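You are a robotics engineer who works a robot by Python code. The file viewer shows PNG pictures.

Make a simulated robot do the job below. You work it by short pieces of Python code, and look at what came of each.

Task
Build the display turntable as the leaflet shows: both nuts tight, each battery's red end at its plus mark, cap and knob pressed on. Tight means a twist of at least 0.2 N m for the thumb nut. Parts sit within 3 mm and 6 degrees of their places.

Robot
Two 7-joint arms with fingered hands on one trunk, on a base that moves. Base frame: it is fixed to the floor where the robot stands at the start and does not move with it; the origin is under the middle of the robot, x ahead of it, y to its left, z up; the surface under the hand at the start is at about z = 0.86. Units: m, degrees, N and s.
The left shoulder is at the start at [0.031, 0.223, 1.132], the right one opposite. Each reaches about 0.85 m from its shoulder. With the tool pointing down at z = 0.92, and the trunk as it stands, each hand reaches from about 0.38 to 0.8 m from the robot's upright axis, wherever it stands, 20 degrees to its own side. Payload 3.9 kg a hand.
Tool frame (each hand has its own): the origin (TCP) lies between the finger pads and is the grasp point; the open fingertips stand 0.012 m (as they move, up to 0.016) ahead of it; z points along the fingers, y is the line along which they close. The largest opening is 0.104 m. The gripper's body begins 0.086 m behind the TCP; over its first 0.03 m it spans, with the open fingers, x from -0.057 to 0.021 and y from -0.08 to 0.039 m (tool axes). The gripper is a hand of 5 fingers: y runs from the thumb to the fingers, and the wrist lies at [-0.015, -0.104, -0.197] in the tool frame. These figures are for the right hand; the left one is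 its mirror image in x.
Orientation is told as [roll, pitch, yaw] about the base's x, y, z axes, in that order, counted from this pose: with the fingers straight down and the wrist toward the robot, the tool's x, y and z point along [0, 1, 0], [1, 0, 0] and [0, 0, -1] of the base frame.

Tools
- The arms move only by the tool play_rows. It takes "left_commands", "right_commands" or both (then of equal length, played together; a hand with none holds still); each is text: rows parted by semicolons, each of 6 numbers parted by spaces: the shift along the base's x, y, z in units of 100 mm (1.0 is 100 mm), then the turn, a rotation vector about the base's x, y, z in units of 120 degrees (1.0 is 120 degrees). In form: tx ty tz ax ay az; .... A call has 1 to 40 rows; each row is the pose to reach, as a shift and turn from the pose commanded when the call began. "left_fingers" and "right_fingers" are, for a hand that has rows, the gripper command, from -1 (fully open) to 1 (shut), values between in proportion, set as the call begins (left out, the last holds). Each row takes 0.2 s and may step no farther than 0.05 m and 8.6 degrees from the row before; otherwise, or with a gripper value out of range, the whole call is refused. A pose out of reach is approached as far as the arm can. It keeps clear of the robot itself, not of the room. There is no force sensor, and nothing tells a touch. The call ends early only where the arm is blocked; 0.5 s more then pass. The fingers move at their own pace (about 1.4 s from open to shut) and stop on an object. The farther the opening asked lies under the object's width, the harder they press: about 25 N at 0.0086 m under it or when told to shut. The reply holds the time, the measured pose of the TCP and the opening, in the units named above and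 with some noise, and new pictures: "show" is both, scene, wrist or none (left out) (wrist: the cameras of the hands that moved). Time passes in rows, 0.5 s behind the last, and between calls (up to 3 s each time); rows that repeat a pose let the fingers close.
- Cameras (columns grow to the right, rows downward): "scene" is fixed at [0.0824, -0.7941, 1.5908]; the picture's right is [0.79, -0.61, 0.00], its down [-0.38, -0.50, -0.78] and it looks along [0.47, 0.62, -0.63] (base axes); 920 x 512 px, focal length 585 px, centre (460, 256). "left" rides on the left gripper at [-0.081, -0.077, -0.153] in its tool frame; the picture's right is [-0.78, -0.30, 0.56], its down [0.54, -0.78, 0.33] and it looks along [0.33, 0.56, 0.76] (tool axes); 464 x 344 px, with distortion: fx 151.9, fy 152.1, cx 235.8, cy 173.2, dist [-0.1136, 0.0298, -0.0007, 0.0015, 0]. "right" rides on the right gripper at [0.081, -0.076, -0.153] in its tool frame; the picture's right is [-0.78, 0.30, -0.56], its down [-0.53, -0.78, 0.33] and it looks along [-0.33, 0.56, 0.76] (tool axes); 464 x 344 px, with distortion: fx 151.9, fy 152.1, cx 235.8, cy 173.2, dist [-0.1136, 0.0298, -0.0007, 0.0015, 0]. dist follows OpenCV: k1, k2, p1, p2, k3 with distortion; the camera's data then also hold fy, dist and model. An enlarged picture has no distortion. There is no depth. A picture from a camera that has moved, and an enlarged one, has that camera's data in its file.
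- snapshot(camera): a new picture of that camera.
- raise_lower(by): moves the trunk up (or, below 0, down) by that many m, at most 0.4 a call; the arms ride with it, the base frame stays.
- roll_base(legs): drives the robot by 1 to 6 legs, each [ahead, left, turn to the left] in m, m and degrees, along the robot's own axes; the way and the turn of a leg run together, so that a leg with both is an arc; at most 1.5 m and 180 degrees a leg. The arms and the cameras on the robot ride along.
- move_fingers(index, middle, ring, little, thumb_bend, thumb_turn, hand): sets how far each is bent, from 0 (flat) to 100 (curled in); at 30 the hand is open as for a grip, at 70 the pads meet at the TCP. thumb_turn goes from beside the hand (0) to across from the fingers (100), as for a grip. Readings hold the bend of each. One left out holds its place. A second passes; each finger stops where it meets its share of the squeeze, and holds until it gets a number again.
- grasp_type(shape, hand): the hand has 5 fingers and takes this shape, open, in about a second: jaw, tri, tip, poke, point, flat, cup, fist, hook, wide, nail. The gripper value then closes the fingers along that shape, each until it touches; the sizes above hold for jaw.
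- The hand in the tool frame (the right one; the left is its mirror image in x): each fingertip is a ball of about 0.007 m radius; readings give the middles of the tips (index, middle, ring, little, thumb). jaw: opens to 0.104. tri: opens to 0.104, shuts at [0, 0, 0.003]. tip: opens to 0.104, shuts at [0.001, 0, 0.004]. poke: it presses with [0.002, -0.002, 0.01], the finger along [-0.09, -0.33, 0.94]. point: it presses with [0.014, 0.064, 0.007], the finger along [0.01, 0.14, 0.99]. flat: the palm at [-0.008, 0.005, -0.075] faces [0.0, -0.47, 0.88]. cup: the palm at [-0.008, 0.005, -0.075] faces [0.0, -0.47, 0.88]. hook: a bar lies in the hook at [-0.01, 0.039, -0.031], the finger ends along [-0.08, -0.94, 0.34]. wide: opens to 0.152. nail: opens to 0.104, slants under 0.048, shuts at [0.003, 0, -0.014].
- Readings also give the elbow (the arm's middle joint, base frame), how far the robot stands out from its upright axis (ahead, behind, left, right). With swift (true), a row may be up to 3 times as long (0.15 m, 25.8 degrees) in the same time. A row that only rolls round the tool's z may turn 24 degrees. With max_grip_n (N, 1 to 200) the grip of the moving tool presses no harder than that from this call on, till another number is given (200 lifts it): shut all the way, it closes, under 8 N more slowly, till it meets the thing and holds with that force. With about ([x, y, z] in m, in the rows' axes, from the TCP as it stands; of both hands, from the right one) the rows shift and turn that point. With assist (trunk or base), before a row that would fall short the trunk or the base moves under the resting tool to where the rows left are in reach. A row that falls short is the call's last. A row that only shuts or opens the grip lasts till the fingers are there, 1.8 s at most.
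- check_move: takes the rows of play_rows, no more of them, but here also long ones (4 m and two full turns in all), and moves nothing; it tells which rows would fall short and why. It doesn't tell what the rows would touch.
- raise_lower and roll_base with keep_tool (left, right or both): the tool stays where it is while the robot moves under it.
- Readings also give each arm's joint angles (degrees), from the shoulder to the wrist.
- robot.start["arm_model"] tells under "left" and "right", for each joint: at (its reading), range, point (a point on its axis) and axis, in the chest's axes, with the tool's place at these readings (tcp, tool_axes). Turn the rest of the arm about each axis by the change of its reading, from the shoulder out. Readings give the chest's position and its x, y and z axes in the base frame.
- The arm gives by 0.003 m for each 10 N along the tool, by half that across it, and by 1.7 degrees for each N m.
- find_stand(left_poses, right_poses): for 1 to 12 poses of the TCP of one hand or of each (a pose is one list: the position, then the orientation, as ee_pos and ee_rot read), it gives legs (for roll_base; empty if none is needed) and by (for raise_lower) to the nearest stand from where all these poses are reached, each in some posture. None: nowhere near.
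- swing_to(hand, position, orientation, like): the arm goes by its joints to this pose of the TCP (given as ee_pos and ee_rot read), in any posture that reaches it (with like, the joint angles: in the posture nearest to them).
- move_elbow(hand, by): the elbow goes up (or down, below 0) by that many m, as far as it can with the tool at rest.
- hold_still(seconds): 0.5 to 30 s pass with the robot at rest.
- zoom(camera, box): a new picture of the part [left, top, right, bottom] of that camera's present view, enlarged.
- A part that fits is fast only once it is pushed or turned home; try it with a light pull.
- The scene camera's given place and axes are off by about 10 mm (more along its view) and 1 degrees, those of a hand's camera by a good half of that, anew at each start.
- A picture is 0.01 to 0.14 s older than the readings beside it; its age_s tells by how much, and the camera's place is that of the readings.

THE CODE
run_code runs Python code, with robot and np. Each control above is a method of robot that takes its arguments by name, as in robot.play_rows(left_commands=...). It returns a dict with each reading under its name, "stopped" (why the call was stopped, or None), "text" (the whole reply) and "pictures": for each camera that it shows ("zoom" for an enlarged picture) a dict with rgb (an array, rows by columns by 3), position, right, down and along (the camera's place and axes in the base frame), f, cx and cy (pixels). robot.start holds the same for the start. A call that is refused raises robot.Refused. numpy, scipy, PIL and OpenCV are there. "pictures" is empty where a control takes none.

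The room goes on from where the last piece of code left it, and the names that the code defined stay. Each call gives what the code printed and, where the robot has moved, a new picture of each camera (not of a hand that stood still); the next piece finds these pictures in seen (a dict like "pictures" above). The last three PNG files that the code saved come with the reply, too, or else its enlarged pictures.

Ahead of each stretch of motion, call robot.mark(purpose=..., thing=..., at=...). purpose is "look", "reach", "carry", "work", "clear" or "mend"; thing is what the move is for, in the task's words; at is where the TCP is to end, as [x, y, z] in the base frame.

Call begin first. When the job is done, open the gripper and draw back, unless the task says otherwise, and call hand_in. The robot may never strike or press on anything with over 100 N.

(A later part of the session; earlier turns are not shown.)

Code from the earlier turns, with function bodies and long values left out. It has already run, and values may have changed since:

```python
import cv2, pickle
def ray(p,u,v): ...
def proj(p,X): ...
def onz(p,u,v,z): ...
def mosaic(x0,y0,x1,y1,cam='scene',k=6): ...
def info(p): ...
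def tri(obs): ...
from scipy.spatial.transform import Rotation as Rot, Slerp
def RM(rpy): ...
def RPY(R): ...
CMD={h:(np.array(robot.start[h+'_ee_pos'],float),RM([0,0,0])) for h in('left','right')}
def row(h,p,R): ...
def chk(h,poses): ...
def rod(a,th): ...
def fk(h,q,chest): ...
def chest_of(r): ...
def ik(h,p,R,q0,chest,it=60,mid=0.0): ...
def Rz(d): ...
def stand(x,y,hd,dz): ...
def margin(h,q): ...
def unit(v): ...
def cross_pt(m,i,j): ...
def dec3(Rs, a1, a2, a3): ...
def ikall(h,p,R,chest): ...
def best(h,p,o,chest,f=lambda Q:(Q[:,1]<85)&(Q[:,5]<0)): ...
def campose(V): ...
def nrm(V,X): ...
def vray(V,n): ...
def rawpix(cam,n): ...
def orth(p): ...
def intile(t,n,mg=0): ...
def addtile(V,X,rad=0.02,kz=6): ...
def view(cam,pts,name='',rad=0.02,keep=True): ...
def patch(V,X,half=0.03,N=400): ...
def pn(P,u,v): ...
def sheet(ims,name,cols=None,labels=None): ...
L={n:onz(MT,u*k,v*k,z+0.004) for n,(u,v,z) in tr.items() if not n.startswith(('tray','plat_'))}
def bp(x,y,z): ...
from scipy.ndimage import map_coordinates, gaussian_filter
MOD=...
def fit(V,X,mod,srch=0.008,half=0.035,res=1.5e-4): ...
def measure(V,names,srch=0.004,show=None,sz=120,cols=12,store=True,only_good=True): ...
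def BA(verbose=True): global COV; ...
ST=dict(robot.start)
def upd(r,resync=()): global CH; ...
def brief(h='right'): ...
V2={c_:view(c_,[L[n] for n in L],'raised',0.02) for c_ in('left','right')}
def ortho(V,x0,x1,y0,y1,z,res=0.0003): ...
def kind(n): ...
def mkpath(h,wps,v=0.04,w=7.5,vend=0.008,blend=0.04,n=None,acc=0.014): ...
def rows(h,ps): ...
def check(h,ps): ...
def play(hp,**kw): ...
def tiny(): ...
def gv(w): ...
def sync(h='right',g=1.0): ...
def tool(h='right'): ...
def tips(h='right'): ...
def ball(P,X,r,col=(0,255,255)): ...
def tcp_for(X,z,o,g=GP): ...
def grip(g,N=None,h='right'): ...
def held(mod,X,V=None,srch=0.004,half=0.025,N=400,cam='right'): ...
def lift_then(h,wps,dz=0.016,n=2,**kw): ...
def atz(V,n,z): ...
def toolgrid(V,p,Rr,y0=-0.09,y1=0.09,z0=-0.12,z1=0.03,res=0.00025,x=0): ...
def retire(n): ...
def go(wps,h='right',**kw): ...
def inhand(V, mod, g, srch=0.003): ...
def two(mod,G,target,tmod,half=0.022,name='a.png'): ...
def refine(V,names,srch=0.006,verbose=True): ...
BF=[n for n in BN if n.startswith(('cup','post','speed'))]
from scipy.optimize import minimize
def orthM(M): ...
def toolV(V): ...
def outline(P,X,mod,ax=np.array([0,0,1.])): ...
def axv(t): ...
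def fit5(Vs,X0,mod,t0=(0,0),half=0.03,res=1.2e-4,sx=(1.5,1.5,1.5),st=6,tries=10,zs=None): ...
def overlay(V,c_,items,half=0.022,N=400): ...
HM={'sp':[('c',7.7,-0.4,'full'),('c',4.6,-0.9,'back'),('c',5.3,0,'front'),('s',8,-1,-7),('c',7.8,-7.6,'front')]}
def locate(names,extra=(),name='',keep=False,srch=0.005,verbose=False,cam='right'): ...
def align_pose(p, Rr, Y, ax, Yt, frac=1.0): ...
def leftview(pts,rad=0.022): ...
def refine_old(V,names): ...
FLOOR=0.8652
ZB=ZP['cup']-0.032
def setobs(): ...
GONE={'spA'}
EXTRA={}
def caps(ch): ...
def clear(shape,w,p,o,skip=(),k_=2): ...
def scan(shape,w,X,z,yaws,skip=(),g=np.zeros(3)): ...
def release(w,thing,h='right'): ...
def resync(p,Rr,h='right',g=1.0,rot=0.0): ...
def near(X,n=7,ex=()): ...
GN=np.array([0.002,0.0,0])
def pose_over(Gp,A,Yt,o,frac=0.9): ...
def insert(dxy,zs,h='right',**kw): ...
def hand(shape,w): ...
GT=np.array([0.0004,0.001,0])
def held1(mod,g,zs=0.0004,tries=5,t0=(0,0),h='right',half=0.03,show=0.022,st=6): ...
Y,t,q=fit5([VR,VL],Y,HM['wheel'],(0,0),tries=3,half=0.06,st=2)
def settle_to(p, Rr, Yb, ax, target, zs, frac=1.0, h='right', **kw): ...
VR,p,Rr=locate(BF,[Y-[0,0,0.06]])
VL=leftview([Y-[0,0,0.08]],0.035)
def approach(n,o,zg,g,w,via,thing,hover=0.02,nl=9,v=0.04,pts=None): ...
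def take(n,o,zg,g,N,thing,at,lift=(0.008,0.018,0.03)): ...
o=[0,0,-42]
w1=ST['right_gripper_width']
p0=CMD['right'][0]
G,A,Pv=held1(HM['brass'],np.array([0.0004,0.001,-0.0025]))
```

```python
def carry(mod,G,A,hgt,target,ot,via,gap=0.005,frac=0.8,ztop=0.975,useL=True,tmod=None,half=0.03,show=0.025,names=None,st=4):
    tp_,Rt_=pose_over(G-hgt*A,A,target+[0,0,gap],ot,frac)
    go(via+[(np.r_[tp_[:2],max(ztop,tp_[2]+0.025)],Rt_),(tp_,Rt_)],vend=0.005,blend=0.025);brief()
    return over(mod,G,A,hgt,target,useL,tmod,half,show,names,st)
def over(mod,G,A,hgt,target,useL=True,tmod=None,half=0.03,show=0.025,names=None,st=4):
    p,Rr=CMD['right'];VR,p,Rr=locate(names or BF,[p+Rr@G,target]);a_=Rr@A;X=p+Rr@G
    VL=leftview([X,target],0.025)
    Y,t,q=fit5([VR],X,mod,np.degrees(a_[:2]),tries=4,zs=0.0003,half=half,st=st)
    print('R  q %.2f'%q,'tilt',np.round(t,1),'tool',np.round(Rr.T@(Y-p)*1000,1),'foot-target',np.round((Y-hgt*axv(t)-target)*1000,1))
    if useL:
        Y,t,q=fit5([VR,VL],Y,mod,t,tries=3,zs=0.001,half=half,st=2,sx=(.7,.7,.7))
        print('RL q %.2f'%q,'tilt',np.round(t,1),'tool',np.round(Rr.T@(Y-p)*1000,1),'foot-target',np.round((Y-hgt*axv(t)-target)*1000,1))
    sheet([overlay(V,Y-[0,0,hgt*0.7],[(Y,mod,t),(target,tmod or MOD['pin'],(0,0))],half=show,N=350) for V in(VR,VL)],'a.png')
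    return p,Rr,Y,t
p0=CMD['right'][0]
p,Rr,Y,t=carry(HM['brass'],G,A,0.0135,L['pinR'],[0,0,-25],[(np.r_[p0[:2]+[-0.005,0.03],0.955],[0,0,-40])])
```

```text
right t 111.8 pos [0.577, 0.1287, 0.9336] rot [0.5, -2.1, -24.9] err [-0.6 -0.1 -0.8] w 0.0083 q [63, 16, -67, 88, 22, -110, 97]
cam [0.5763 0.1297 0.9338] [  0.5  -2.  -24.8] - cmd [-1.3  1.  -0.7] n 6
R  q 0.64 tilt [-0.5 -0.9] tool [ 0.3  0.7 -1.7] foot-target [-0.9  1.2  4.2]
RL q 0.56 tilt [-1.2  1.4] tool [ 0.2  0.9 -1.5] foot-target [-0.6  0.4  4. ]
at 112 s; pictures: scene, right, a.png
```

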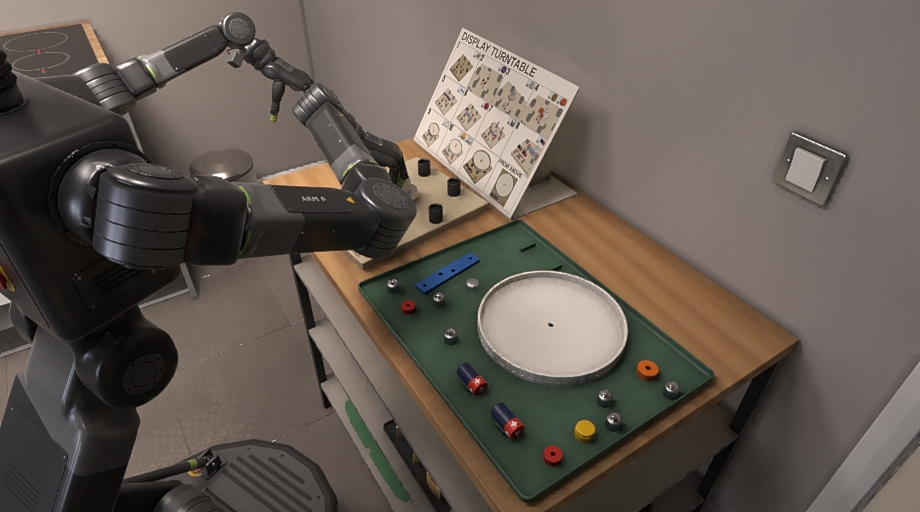

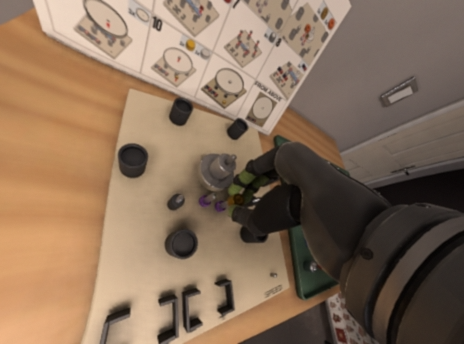

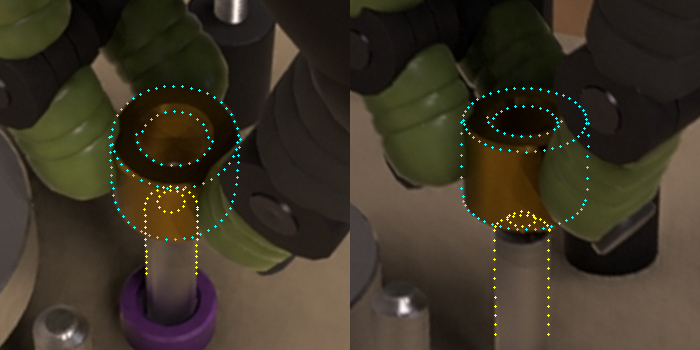

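```python
settle_to(p,Rr,Y-0.0135*axv(t),axv(t),L['pinR'],[1,3,6,10,14,16.5],0.0)
VR,p,Rr=locate(BF,[Y-[0,0,0.016]]);P0=overlay(VR,Y-[0,0,0.02],[(L['pinR'],MOD['pin'],(0,0))],N=300)
Y2,t2,q2=fit5([VR],p+Rr@G,HM['brass'],t,tries=2,zs=0.0003);d=(Y2-L['pinR'])*1000;print(q2,d,p[2]-CMD['right'][0][2])
assert np.hypot(*d[:2])<1.5 and d[2]<3
resync(p,Rr)
release(0.021,'brass wheel')
o=[0,0,-8];p0=CMD['right'][0]
V=approach('orange',o,FLOOR+0.011,GT,None,[(p0+[0,0,0.065],[0,0,-22]),([0.62,-0.2,0.98],[0,0,-14])],'orange wheel',hover=0.035)
VL=leftview([[*L['pinR'][:2],ZB+0.015]],0.03);P1=patch(VL,np.r_[0.59,0.138,ZB+0.018],0.04,300)
go([(tcp_for(L['orange'],FLOOR+0.0107,o,GT),o)],v=0.01,vend=0.005,right_fingers=gv(0.044))
grip(1,10);w1=ST['right_gripper_width'];retire('orange');GONE.add('orange');setobs()
robot.mark(purpose='carry',thing='orange wheel',at=[*L['pinL'][:2],0.916])
p0=CMD['right'][0];play({'right':[(p0+[0,0,z],RM(o)) for z in(0.008,0.018,0.03)]});print('width',w1,'->',ST['right_gripper_width'])
HM['orange']=[('c',15.7,-0.4,'full'),('c',4.6,-0.9,'back'),('c',5.3,0,'front'),('s',16,-1,-12),('c',15.8,-13.2,'front')]
G,A,Pv=held1(HM['orange'],np.array([0.0004,0.001,-0.002]),show=0.028)
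sheet([P0,P1,Pv],'a.png')
```

```text
cam [0.5766 0.1298 0.9174] [  0.5  -2.  -24.8] - cmd [-0.3  0.5  0.1] n 6
0.6518597004978228 [-0.09530307  1.04293589  1.22240688] 0.00010137625758566138
cam [ 0.68   -0.4872  0.9118] [-0.  -0.2 -8.1] - cmd [ 0.4 -1.   0.6] n 4
orange in tool [ 1.4  0.3 32.9] seen True w 0.0228 q [37.5, 81.0, -46.4, 60.8, 83.3, -41.4, 7.8]
width 0.0229 -> 0.0222
held q 0.84 [ 2.1 -1.4 -2.2] tilt [-0.6  2.9]
at 125 s; pictures: scene, right, a.png
```

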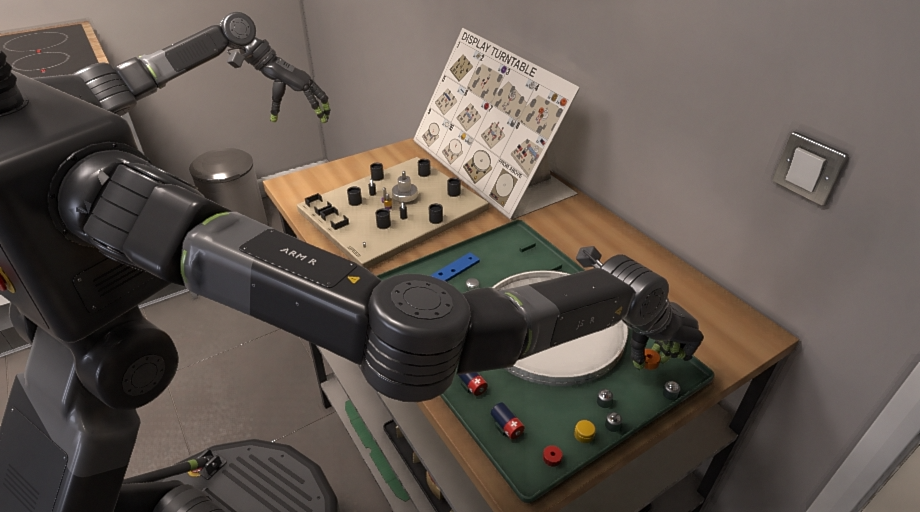

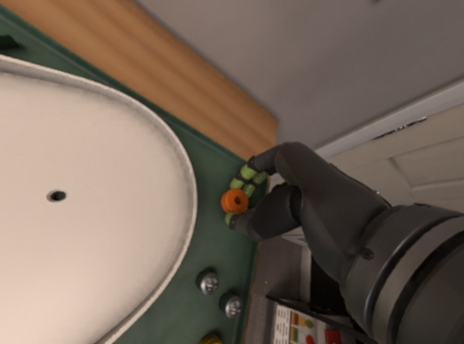

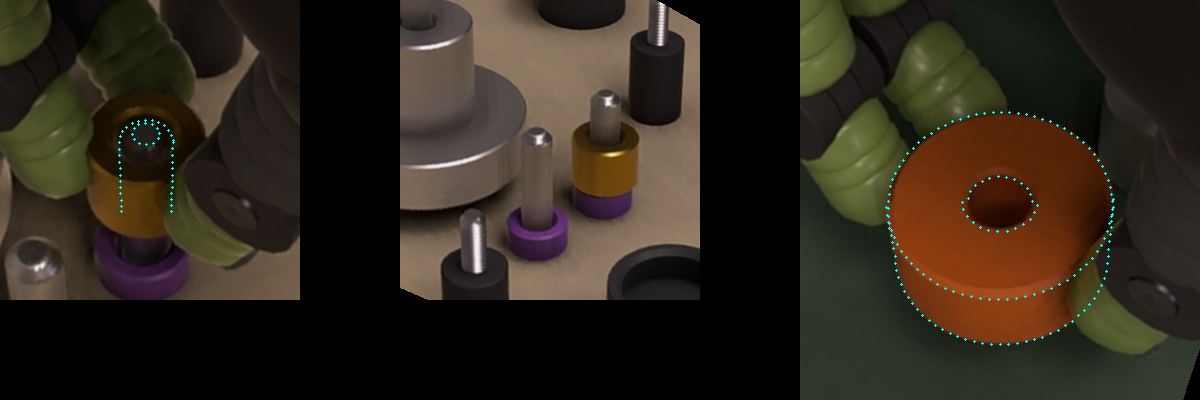

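```python
HM['orange']=[('c',15.6,-0.4,'back'),('c',16,-0.9,'front'),('c',4.6,-0.9,'back'),('c',5.4,0,'front'),('s',16,-1,-12),('c',15.8,-13.4,'front')]
G,A,Pv=held1(HM['orange'],np.array([0.0004,0.0,-0.002]),show=0.028)
EXTRA['brassB']=[(*L['pinR'][:2],.009,ZB+0.022)];setobs()
p0=CMD['right'][0]
p,Rr,Y,t=carry(HM['orange'],G,A,0.0138,L['pinL'],[0,0,110],[(np.r_[p0[:2]+[-0.01,0.03],0.955],[0,0,-4]),([0.6,-0.15,0.98],[0,0,60])],useL=False,show=0.03,frac=0.6)
for dz in(0.015,0.018,0.021):print(clear('tri',0.024,p-[0,0,dz],Rr,['pinL']),clear('tri',0.036,p-[0,0,dz],Rr,['pinL']))
```

```text
held q 0.87 [ 1.8 -1.1 -2. ] tilt [0.5 1.5]
right t 130.5 pos [0.5872, 0.1548, 0.9326] rot [0.5, -0.7, 109.9] err [ 0.9 -0.1 -2. ] w 0.0221 q [68, 20, -57, 59, 92, -79, -61]
cam [0.5857 0.1546 0.9339] [  0.6  -0.6 109.9] - cmd [-0.6 -0.3 -0.7] n 7
R  q 0.88 tilt [-1.   0.8] tool [ 1.6 -1.1 -1.9] foot-target [-0.2 -0.5  4.3]
[(4.0, 'pinR'), (5.0, 'brassB')] [(2.5, 'studL'), (4.6, 'pinR')]
[(2.6, 'brassB'), (3.1, 'wheelB')] [(1.2, 'studL'), (2.6, 'wheelB')]
[(0.6, 'brassB'), (1.2, 'wheelB')] [(0.1, 'studL'), (0.6, 'wheelB')]
at 130 s; pictures: scene, right, a.png
```

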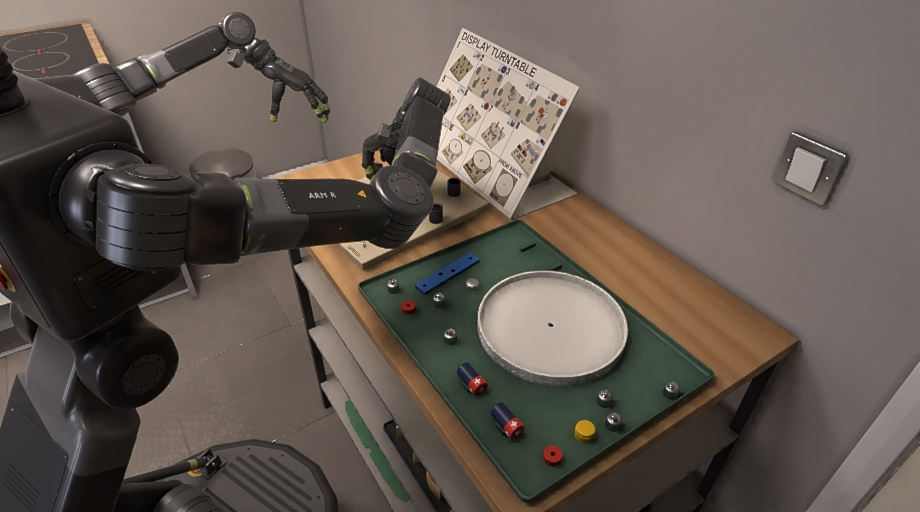

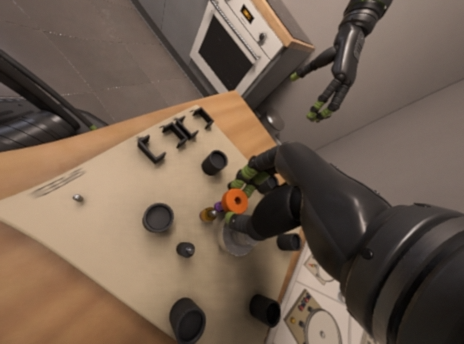

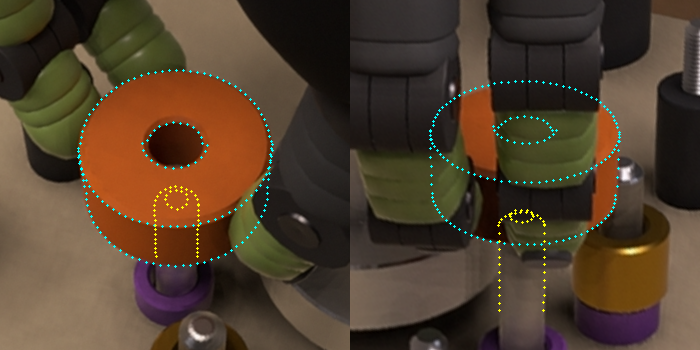

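```python
settle_to(p,Rr,Y-0.0138*axv(t),axv(t),L['pinL'],[1,3,6,10,14,17,19],0.5)
VR,p,Rr=locate(BF,[Y-[0,0,0.019]])
Y2,t2,q2=fit5([VR],p+Rr@G,HM['orange'],t,tries=2,zs=0.0003);print(q2,t2,(Y2-L['pinL'])*1000)
sheet([overlay(VR,Y-[0,0,0.02],[(L['pinL'],MOD['pin'],(0,0))],N=300)],'a.png')
bu=unit((L['bar_h4']-L['bar_h1'])*[1,1,0]);bc=(L['bar_h4']+L['bar_h1'])/2;yb=np.degrees(np.arctan2(bu[1],bu[0]))+90
su=unit((L['studR']-L['studL'])*[1,1,0]);sc_=(L['studR']+L['studL'])/2;ys_=np.degrees(np.arctan2(su[1],su[0]))+90
print(yb,ys_,np.linalg.norm(L['bar_h4']-L['bar_h1']),np.linalg.norm(L['studR']-L['studL']))
for n,m in(('bar_h2','pinL'),('bar_h3','pinR')):
    print(n,np.round(Rz(90-yb)@(L[n]-bc)*1000,1),np.round(Rz(90-ys_)@(L[m]-sc_)*1000,1))
EXTRA['orangeB']=[(*L['pinL'][:2],.016,ZB+0.022)];setobs()
for off in(0.02,0.025,0.03,0.035):
    print(off,clear('nail',0.033,tcp_for(bc+off*bu,FLOOR-0.0075,[0,0,yb],GN),[0,0,yb],['bar']),clear('nail',0.032,tcp_for(sc_+off*su,ZB+0.024-0.0075,[0,0,ys_],GN),[0,0,ys_],[],3))
```

```text
cam [0.5865 0.1549 0.9165] [  1.4  -0.7 109.9] - cmd [ 0.4 -0.1  1.5] n 5
0.8729370604682987 [0.18099362 0.45940679] [0.63053873 0.19716797 0.59184374]
96.55046939806232 3.6240516656706063 0.11622766824726002 0.11628955275703132
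bar_h2 [-15.2   4.2  -0. ] [-15.2   4.2  -3.9]
bar_h3 [ 8.8 -4.4 -0. ] [ 8.8 -4.4 -3.9]
0.02 [(-5.8, 'cap'), (-1.0, 'rim')] [(-0.5, 'wheelB'), (7.3, 'studR'), (8.0, 'pin')]
0.025 [(-3.0, 'cap'), (-1.8, 'rim')] [(2.0, 'wheelB'), (5.9, 'studR'), (7.4, 'cupNR')]
0.03 [(-2.5, 'rim'), (1.3, 'cap')] [(3.0, 'cupNR'), (3.0, 'wheelB'), (5.7, 'studR')]
0.035 [(-3.3, 'rim'), (5.9, 'cap')] [(-0.7, 'cupNR'), (4.4, 'studR'), (5.6, 'wheelB')]
at 132 s; pictures: scene, right, a.png
```

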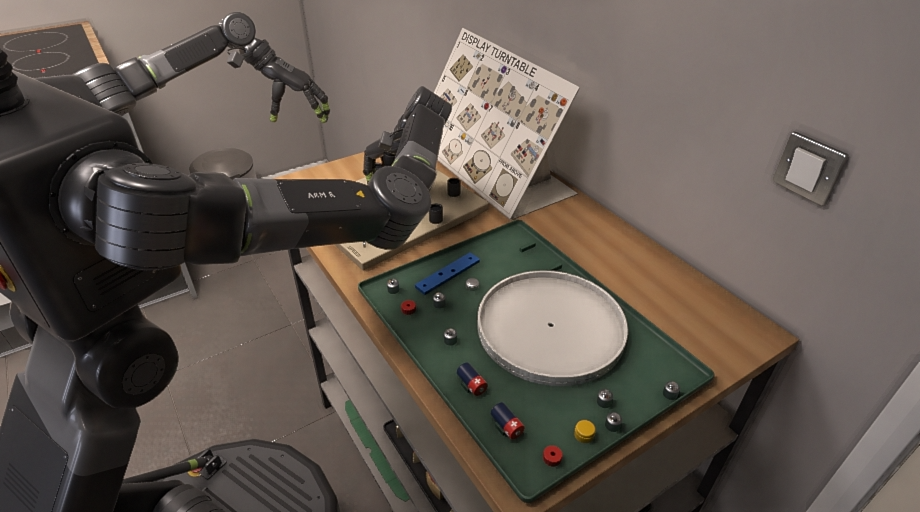

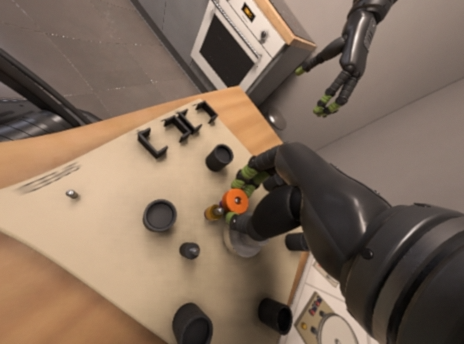

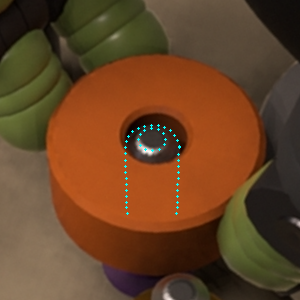

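```python
p0,Rc=CMD['right'];play({'right':[(p0+[-0.0012,0.0006,0.001],Rc),(p0+[-0.0012,0.0006,-0.001],Rc)]})
VR,p,Rr=locate(BF,[Y-[0,0,0.019]])
release(0.034,'orange wheel')
ob=[0,0,yb];gb=bc+0.030*bu
robot.mark(purpose='reach',thing='bridge',at=[*gb[:2],FLOOR-0.008])
p0=CMD['right'][0]
go([(p0+[0,0,0.065],[0,0,108]),([gb[0],gb[1]+0.03,0.965],ob),(np.r_[gb[:2],0.92],ob)],vend=0.008,blend=0.03)
VR,p,Rr=locate(near(gb,9),[gb],'overbar');resync(p,Rr)
VL=leftview([[*L['pinL'][:2],ZB+0.015]],0.03);P1=patch(VL,np.r_[0.59,0.142,ZB+0.018],0.04,400)
def orth_at(V,c_,yaw,hx,hy,res=0.00015):
    xs=np.arange(hx,-hx,-res);ys=np.arange(hy,-hy,-res);Y_,X_=np.meshgrid(ys,xs);n=nrm(V,c_+np.stack([X_,Y_,0*X_],-1)@Rz(yaw).T)
    out=np.zeros(X_.shape+(3,),np.uint8);bs=np.zeros(X_.shape)
    for t in V['tiles']:
        g=intile(t,n);m=g>bs
        if m.any():
            im=cv2.remap(t['rgb'],(t['cx']-.5+t['f']*n[...,0]).astype(np.float32),(t['cy']-.5+t['f']*n[...,1]).astype(np.float32),cv2.INTER_CUBIC);out[m]=im[m];bs[m]=g[m]
    return out
sheet([P1,orth_at(V2['right'],bc,yb,0.07,0.08,0.0002)],'a.png')
```

```text
cam [0.5858 0.1546 0.9152] [  1.3  -0.8 109.8] - cmd [ 1.  -1.1  1.2] n 5
cam [ 0.5961 -0.1036  0.9205] [-0.  -0.1 96.4] - cmd [ 0.1 -0.5  0.5] n 7
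at 138 s; pictures: scene, right, a.png
```

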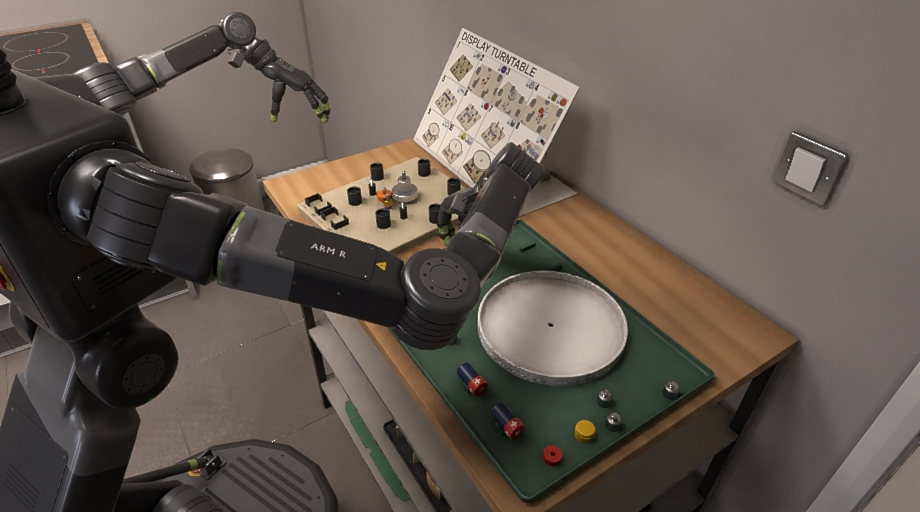

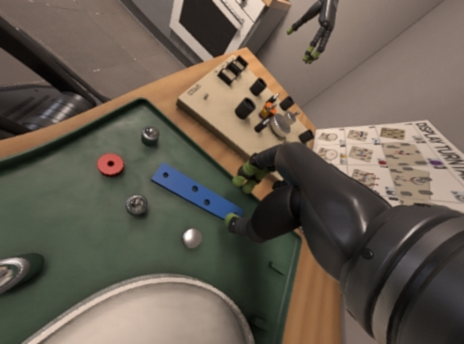

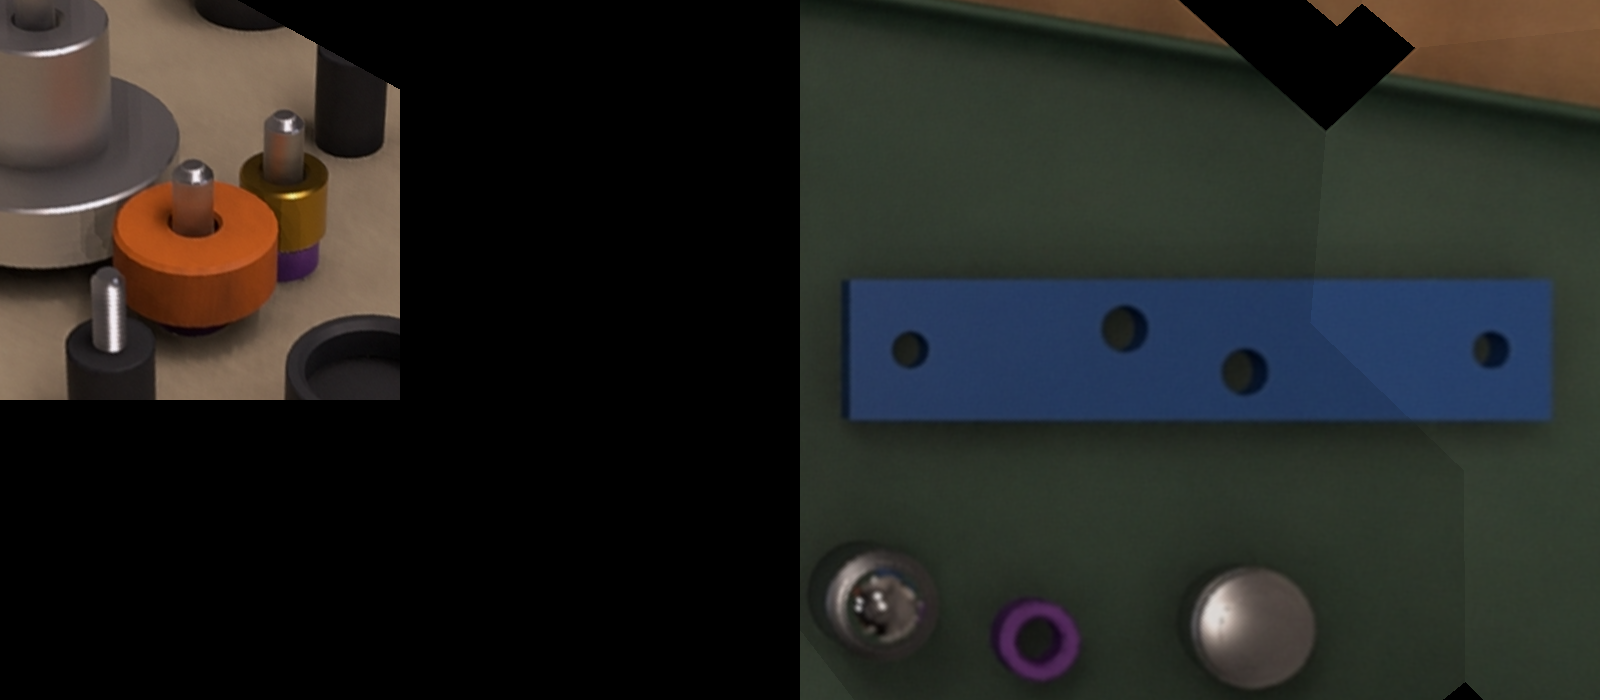

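```python
upd(robot.grasp_type(shape='nail',hand='right'))
hv=tcp_for(gb,FLOOR+0.010,ob,GN)
grip(gv(0.033),10);print(ST['right_fingertips'])
go([(hv,ob)],vend=0.006);print(ST['right_fingertips'],ST['right_gripper_width'])
VR,p,Rr=locate(near(gb,9),[gb],'overbar');print(np.round(Rr.T@(gb-p)*1000,1))
for dy in(-0.045,0.045):addtile(VR,p+Rr@[0,dy,-0.01],0.02)
sheet([patch(VR,gb+[0,0,0.01],0.06,500)],'a.png')
```

```text
[[0.0025, 0.0229, -0.0134], [-0.0093, -0.0047, -0.0469], [-0.0246, -0.0064, -0.0551], [-0.0375, -0.009, -0.062], [0.002, -0.0234, -0.0143]]
[[0.0025, 0.0229, -0.0134], [-0.0093, -0.0047, -0.0469], [-0.0246, -0.0064, -0.0551], [-0.0375, -0.009, -0.062], [0.002, -0.0234, -0.0143]] 0.0328
cam [ 0.5977 -0.103   0.8738] [ 0.1 -0.2 96.4] - cmd [-0.4 -0.1 -1.4] n 8
[1.6 0.  1.2]
at 142 s; pictures: scene, right, a.png
```

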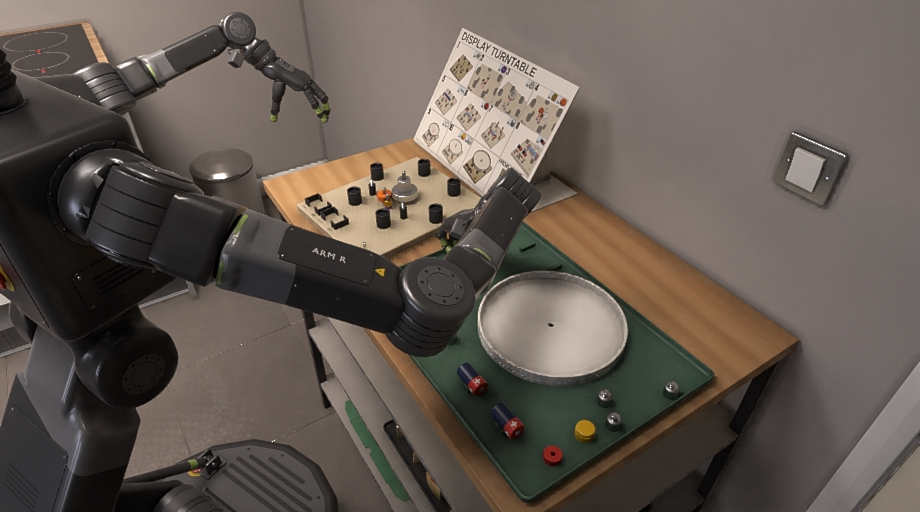

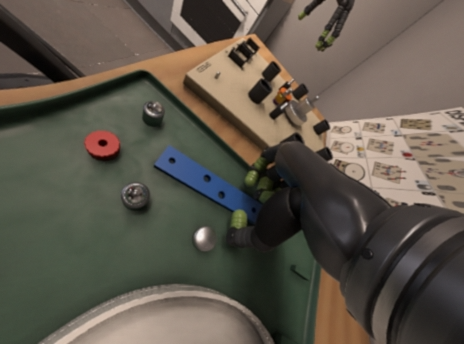

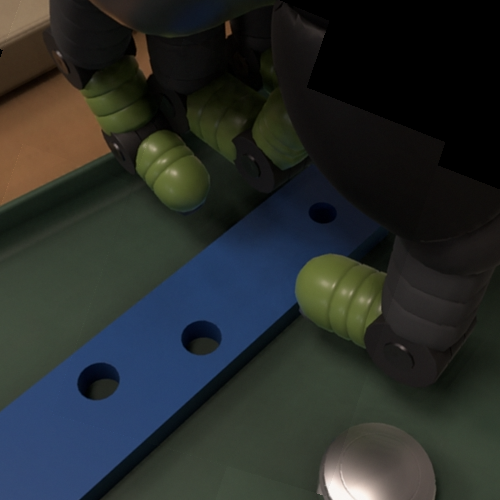

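```python
def fit6(Vs,X0,R0_,Pm,Tm,half=0.085,res=2e-4,tries=3,sx=(1.5,1.5,1.5,1.5,1.5,1.5),prior=None,sgs=(7,3,1.5),cen=None):
    N=int(2*half/res);Ps=[patch(V,X0 if cen is None else cen,half,N) for V in Vs];Gs={}
    for sg in sgs:
        Gs[sg]=[]
        for P in Ps:
            im=np.sqrt(P['rgb'].astype(float));ok=cv2.erode(P['ok'].astype(np.uint8),np.ones((25,25),np.uint8))[...,None]
            Gs[sg].append(np.concatenate([gaussian_filter(im,(sg,sg,0),order=o_)*ok*(sg/1.6)**0.8 for o_ in((0,1,0),(1,0,0))],2).astype(np.float32))
    def pose(x): return X0+R0_@x[:3]*1e-3,R0_@Rot.from_rotvec(np.radians(x[3:])).as_matrix()
    def score(x,sg):
        X,Rr=pose(x);W=X+Pm@Rr.T;T_=Tm@Rr.T;s=0
        for P,G_ in zip(Ps,Gs[sg]):
            p=proj(P,W);t=proj(P,W+1e-4*T_)-p;nm=np.c_[t[:,1],-t[:,0]]/np.linalg.norm(t,axis=1)[:,None]
            ins=(p>0).all(1)&(p<N-2).all(1);u=np.clip(p,0,N-2);i=u.astype(int);f_=u-i
            g=(G_[i[:,1],i[:,0]]*(1-f_[:,:1])+G_[i[:,1],i[:,0]+1]*f_[:,:1])*(1-f_[:,1:])+(G_[i[:,1]+1,i[:,0]]*(1-f_[:,:1])+G_[i[:,1]+1,i[:,0]+1]*f_[:,:1])*f_[:,1:]
            A,B=g[:,:3],g[:,3:]
            e=np.linalg.norm(A*nm[:,:1]+B*nm[:,1:],axis=1)-0.7*np.linalg.norm(A*nm[:,1:]-B*nm[:,:1],axis=1)
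            s+=(np.tanh(np.maximum(e,0)/0.45)*ins).mean()
        return -s/len(Ps)+(0.002*((x/prior)**2).sum() if prior is not None else 0)
    rs=[];rng=np.random.default_rng(0)
    for i in range(tries):
        x=(i>0)*rng.normal(size=6)*np.array(sx)
        for sg in sgs:x=minimize(score,x,args=(sg,),method='BFGS',options=dict(maxiter=40,eps=0.01,gtol=3e-4)).x
        rs.append((score(x,sgs[-1]),x))
    s,x=min(rs,key=lambda t:t[0]);return (*pose(x),-s)
def over6(V,X,Rr,Pm,half,N=450,cen=None,extra=()):
    P=patch(V,X if cen is None else cen,half,N)
    for u,v in proj(P,X+Pm@Rr.T):cv2.circle(P['rgb'],(int(round(u)),int(round(v))),0,(0,255,255),-1)
    for XX,m in extra:
        for u,v in outline(P,XX,m)[0]:cv2.circle(P['rgb'],(int(round(u)),int(round(v))),0,(255,255,0),-1)
    return P
def circ(c_,r,n,a0=0,a1=360):
    a=np.radians(np.linspace(a0,a1,n,endpoint=False));return np.array(c_)+r*np.c_[np.cos(a),np.sin(a),0*a],np.c_[-np.sin(a),np.cos(a),0*a]
def seg(a,b_,n):
    a,b_=np.array(a,float),np.array(b_,float);return a+np.outer((np.arange(n)+.5)/n,b_-a),np.tile(unit(b_-a),(n,1))
BH=np.array([(-58.1,0,0),(-15.2,4.2,0),(8.8,-4.4,0),(58.1,0,0)])
parts=[circ(c_,r_,28) for c_,r_ in zip(BH,(3.6,4.6,4.6,3.6))]+[seg((-70,14,0),(70,14,0),45),seg((-70,-14,0),(70,-14,0),45),seg((-70,-14,0),(-70,14,0),12),seg((70,-14,0),(70,14,0),12),seg((-70,-14,-7.5),(70,-14,-7.5),30),seg((-70,-14,-7.5),(-70,14,-7.5),8)]
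BARP=np.vstack([a for a,b_ in parts])/1000;BART=np.vstack([b_ for a,b_ in parts])
resync(p,Rr)
go([(tcp_for(gb,FLOOR-0.008,ob,GN),ob)],vend=0.005)
grip(1,10);w1=ST['right_gripper_width']
for n in('bar_h1','bar_h2','bar_h3','bar_h4'):retire(n)
GONE.add('bar');setobs()
robot.mark(purpose='carry',thing='bridge',at=[*(sc_+0.03*su)[:2],0.90])
p0=CMD['right'][0];play({'right':[(p0+[0,0,z],RM(ob)) for z in(0.005,0.010,0.015)]});print(w1,ST['right_gripper_width'],ST['right_fingertips'])
Xb=bc+[0,0,0.0135];Rb_=Rz(yb-90)
VR,p,Rr=locate(near(gb,6),[Xb+s*bu for s in(-0.06,-0.02,0.02,0.06)])
Xb,Rb_,q=fit6([VR],Xb,Rb_,BARP,BART,tries=5);print(q,(Xb-bc)*1000,Rot.from_matrix(Rb_).as_euler('xyz',degrees=True),[round((Xb+Rb_@h_/1000)[2]-bc[2],4) for h_ in BH])
sheet([over6(VR,Xb,Rb_,BARP,0.085,700)],'a.png')
```

```text
0.0234 0.0228 [[0.002, 0.0186, -0.0132], [-0.0093, -0.0026, -0.0597], [-0.0244, -0.0057, -0.0653], [-0.0365, -0.0054, -0.0704], [0.0018, -0.0197, -0.0148]]
cam [ 0.5983 -0.1029  0.873 ] [ 0.1 -0.2 96.4] - cmd [ 0.2 -0.1  0.8] n 5
0.6320150857537927 [0.70273924 0.7898042  6.68505548] [ 2.33170867  0.044684   10.16183137] [np.float64(0.0067), np.float64(0.0069), np.float64(0.0065), np.float64(0.0066)]
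at 146 s; pictures: scene, right, a.png
```

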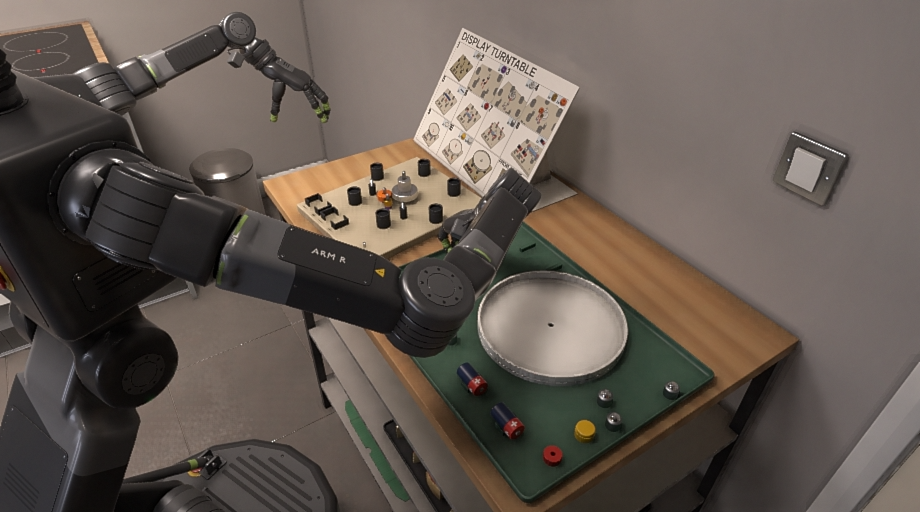

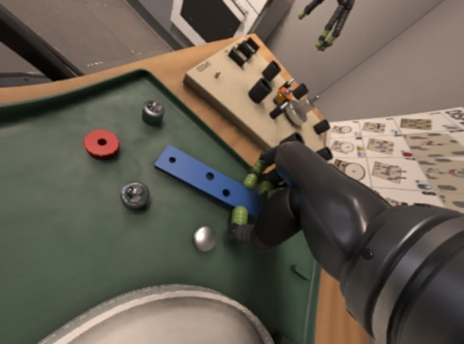

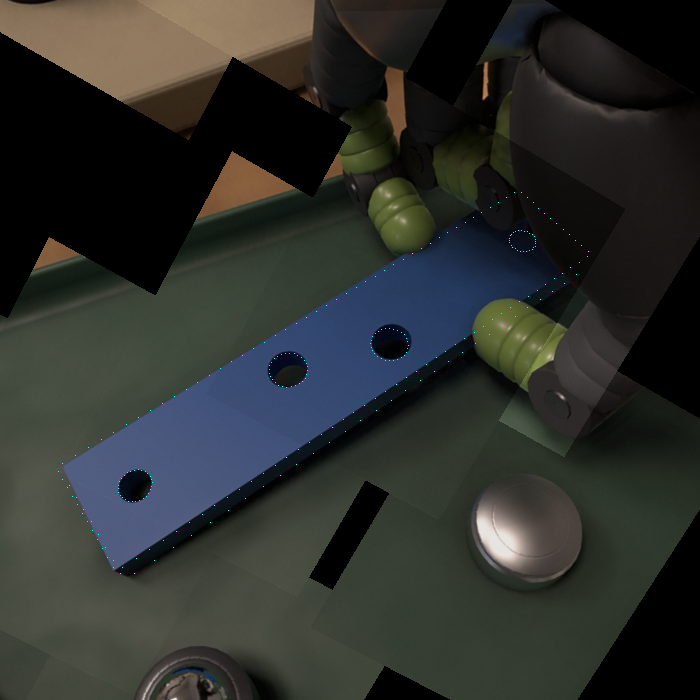

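```python
R1=Rz(yb-90)@Rot.from_euler('y',-8,degrees=True).as_matrix()
Xb,Rb_,q=fit6([VR],bc+[0,0,0.0095],R1,BARP,BART,tries=5);print(q,(Xb-bc)*1000,Rot.from_matrix(Rb_).as_euler('xyz',degrees=True),[round(float((Xb+Rb_@h_/1000)[2]-bc[2]),4) for h_ in BH])
print('grip point top in tool',Rr.T@(Xb+Rb_@[0.03,0,0]-p),ST['right_bend'])
VS=view('scene',[Xb,Xb-0.06*bu],keep=False)
sheet([over6(VR,Xb,Rb_,BARP,0.085,600),over6(VR,Xb,Rb_,BARP,0.035,600,cen=Xb+0.03*bu)],'a.png')
```

```text
0.7040762639103813 [ 0.24824922 -0.38943322  9.31261402] [ 2.78374167 -6.76020474  7.08361963] [0.0025, 0.0077, 0.0101, 0.0162]
grip point top in tool [ 2.25924394e-03 -1.92694691e-05 -1.25300564e-02] [72.0, 100.0, 100.0, 100.0, 50.0, 100.0]
at 146 s; pictures: a.png
```

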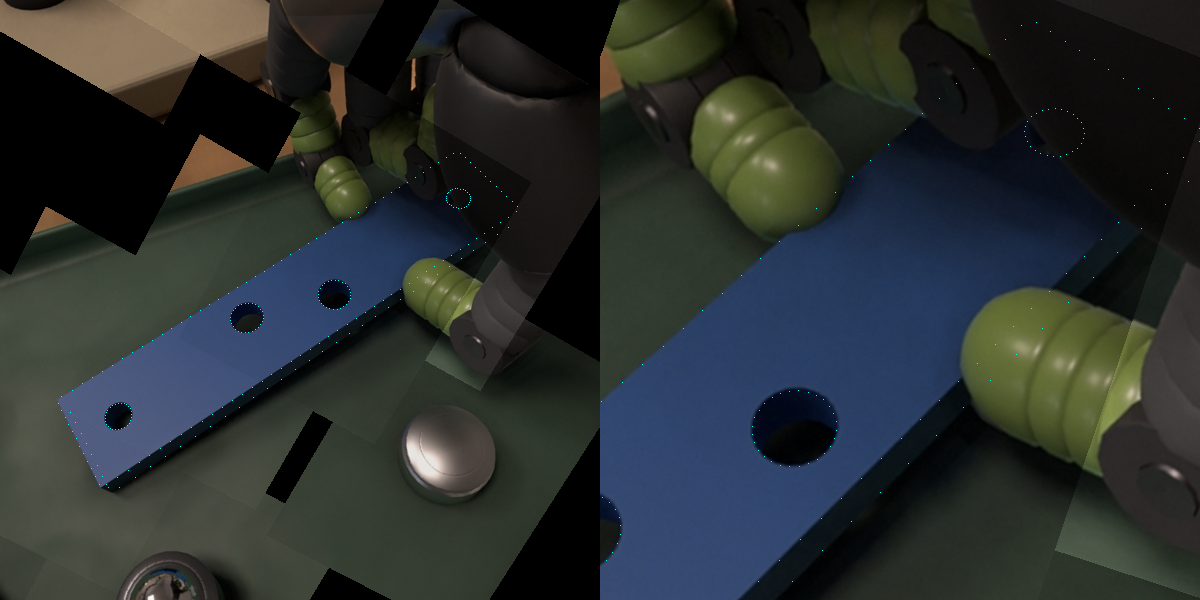

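```python
robot.mark(purpose='mend',thing='bridge',at=CMD['right'][0].tolist())
r=upd(robot.move_fingers(ring=82,hand='right'));print(ST['right_fingertips'],ST['right_bend'],ST['right_gripper_width'],ST['right_shape'])
def barlook(X,Rr_,names,tries=3,extraV=()):
    u=Rr_[:,0];VR,p,Rr=locate(names,[X+s*u for s in(-0.06,-0.02,0.02,0.05)])
    X,Rr_,q=fit6([VR]+list(extraV),X,Rr_,BARP,BART,tries=tries,sx=(1,1,1,2,3,1))
    print('bar q %.2f'%q,np.round(X,4),np.round(Rot.from_matrix(Rr_).as_euler('xyz',degrees=True),1),'grip top in tool',np.round(Rr.T@(X+Rr_@[0.03,0,0]-p)*1000,1))
    return VR,p,Rr,X,Rr_
VR,p,Rr,Xb,Rb_=barlook(Xb,Rb_,near(gb,6),4)
sheet([over6(VR,Xb,Rb_,BARP,0.085,500),over6(VR,Xb,Rb_,BARP,0.035,500,cen=Xb+0.04*bu)],'a.png')
```

```text
[[0.002, 0.0186, -0.0132], [-0.0093, -0.0026, -0.0597], [-0.0249, -0.0062, -0.0578], [-0.0365, -0.0054, -0.0704], [0.0018, -0.0197, -0.0148]] [72.0, 100.0, 97.0, 100.0, 50.0, 100.0] 0.0227 fingers
cam [ 0.5983 -0.1028  0.8728] [ 0.1 -0.2 96.4] - cmd [0.3 0.1 0.6] n 5
bar q 0.71 [ 0.5666 -0.1068  0.8819] [ 3.2 -6.6  7.5] grip top in tool [  2.1   0.1 -12.5]
at 147 s; pictures: scene, a.png
```

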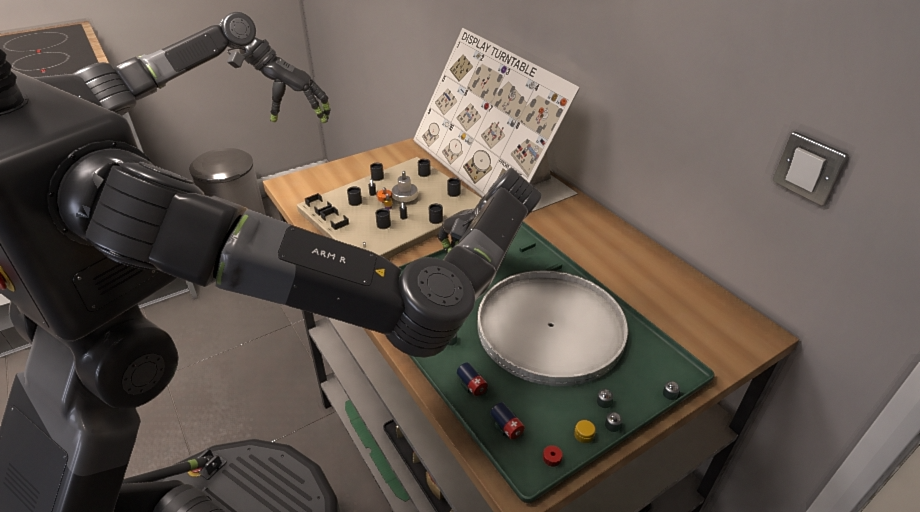

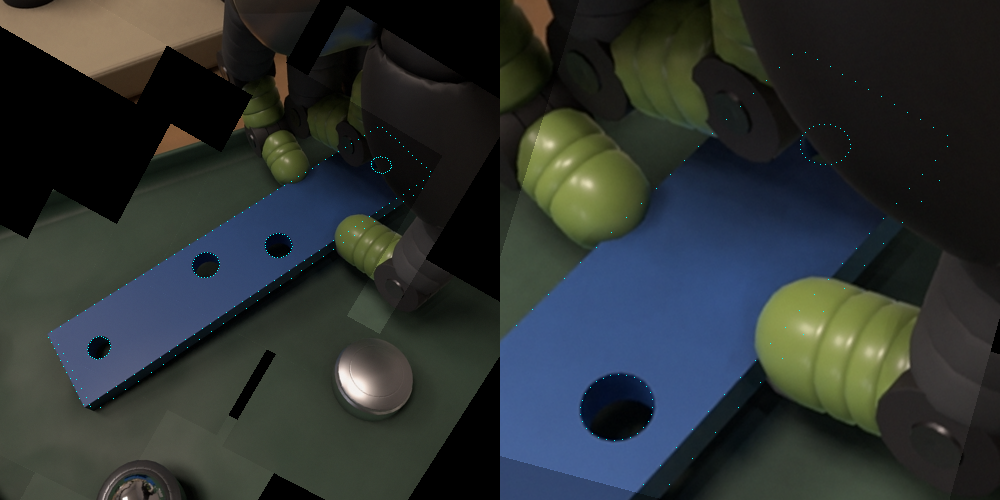

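```python
print(r['text'][:300]); print([ (k_,v) for k_,v in r.items() if 'ee_' not in k_ and k_ not in('text','pictures') and not k_.startswith(('left','right','chest','robot','stands','trunk'))])
X=p+Rr@[-0.02,0.01,-0.025]
VL=leftview([X,X+[0,0,-0.02]],0.03);VS=view('scene',[X,X+[0,0,-0.02]],keep=False)
sheet([patch(VL,X,0.06,500),patch(VS,X,0.06,500)],'a.png')
```

```text
time_s: 146.7
left_ee_pos: [0.5387, 0.4563, 0.971]
left_ee_rot: [0.0, 0.1, -34.9]
left_gripper_width: 0.1038
left_shape: jaw
left_bend: [30.0, 30.0, 30.0, 30.0, 30.0, 97.0]
left_fingertips: [[-0.0058, 0.0581, 0.0022], [0.0113, 0.0594, 0.0045], [0.0287, 0.0606, 0.0003], [0.0425, 0.0574, -0.019], [0.0
[('stopped', None), ('time_s', 146.7)]
at 147 s; pictures: a.png
```

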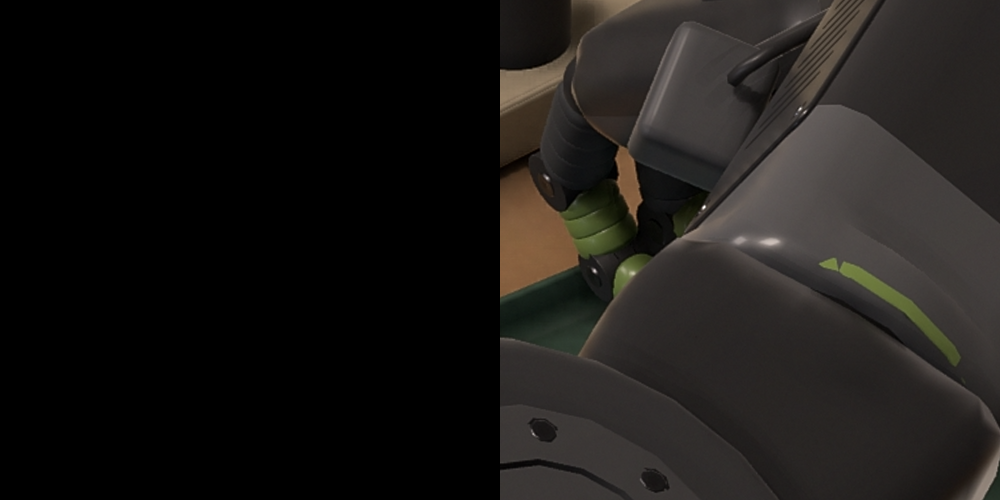

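```python
r=upd(robot.move_fingers(ring=80,hand='right'));print(ST['right_fingertips'],ST['right_bend'],ST['right_gripper_width'],ST['right_shape'])
VR,p,Rr,Xb,Rb_=barlook(Xb,Rb_,near(gb,6),3)
sheet([over6(VR,Xb,Rb_,BARP,0.035,500,cen=Xb+0.04*bu)],'a.png')
```

```text
[[0.002, 0.0186, -0.0132], [-0.0093, -0.0026, -0.0597], [-0.0254, -0.0067, -0.0509], [-0.0365, -0.0054, -0.0704], [0.0018, -0.0197, -0.0148]] [72.0, 100.0, 93.0, 100.0, 50.0, 100.0] 0.0227 fingers
cam [ 0.5983 -0.1028  0.8728] [ 0.1 -0.2 96.4] - cmd [0.2 0.1 0.6] n 5
bar q 0.71 [ 0.5667 -0.1067  0.8818] [ 3.9 -6.5  7.6] grip top in tool [  2.1   0.2 -12.3]
at 148 s; pictures: scene, a.png
```

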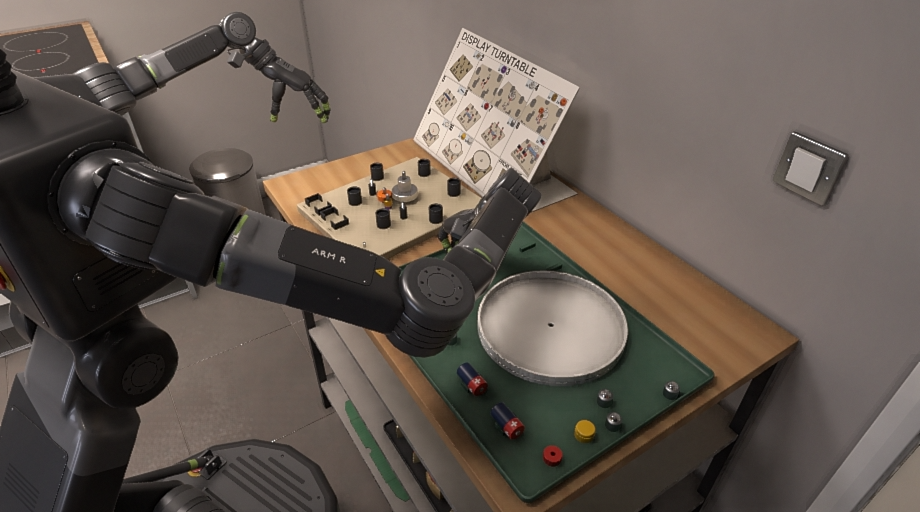

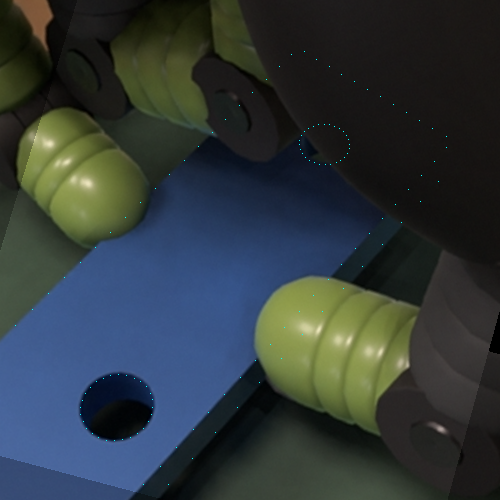

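```python
for i in range(2):
    r=upd(robot.move_fingers(ring=80,hand='right'));print(ST['time_s'],ST['right_fingertips'][2],ST['right_bend'],ST['right_gripper_width'])
    VR,p,Rr,Xb,Rb_=barlook(Xb,Rb_,near(gb,6),3)
    if Rot.from_matrix(Rb_).as_euler('xyz',degrees=True)[1]>-4.5 or ST['right_bend'][2]>=92: break
sheet([over6(VR,Xb,Rb_,BARP,0.035,500,cen=Xb+0.04*bu)],'a.png')
```

```text
148.5 [-0.0245, -0.0107, -0.0461] [72.0, 100.0, 90.0, 100.0, 50.0, 100.0] 0.0227
cam [ 0.5983 -0.1028  0.8728] [ 0.1 -0.2 96.4] - cmd [0.3 0.  0.6] n 5
bar q 0.67 [ 0.567  -0.1062  0.8807] [ 3.7 -2.6  9.4] grip top in tool [ 1.6  1.7 -9.2]
at 149 s; pictures: scene, a.png
```

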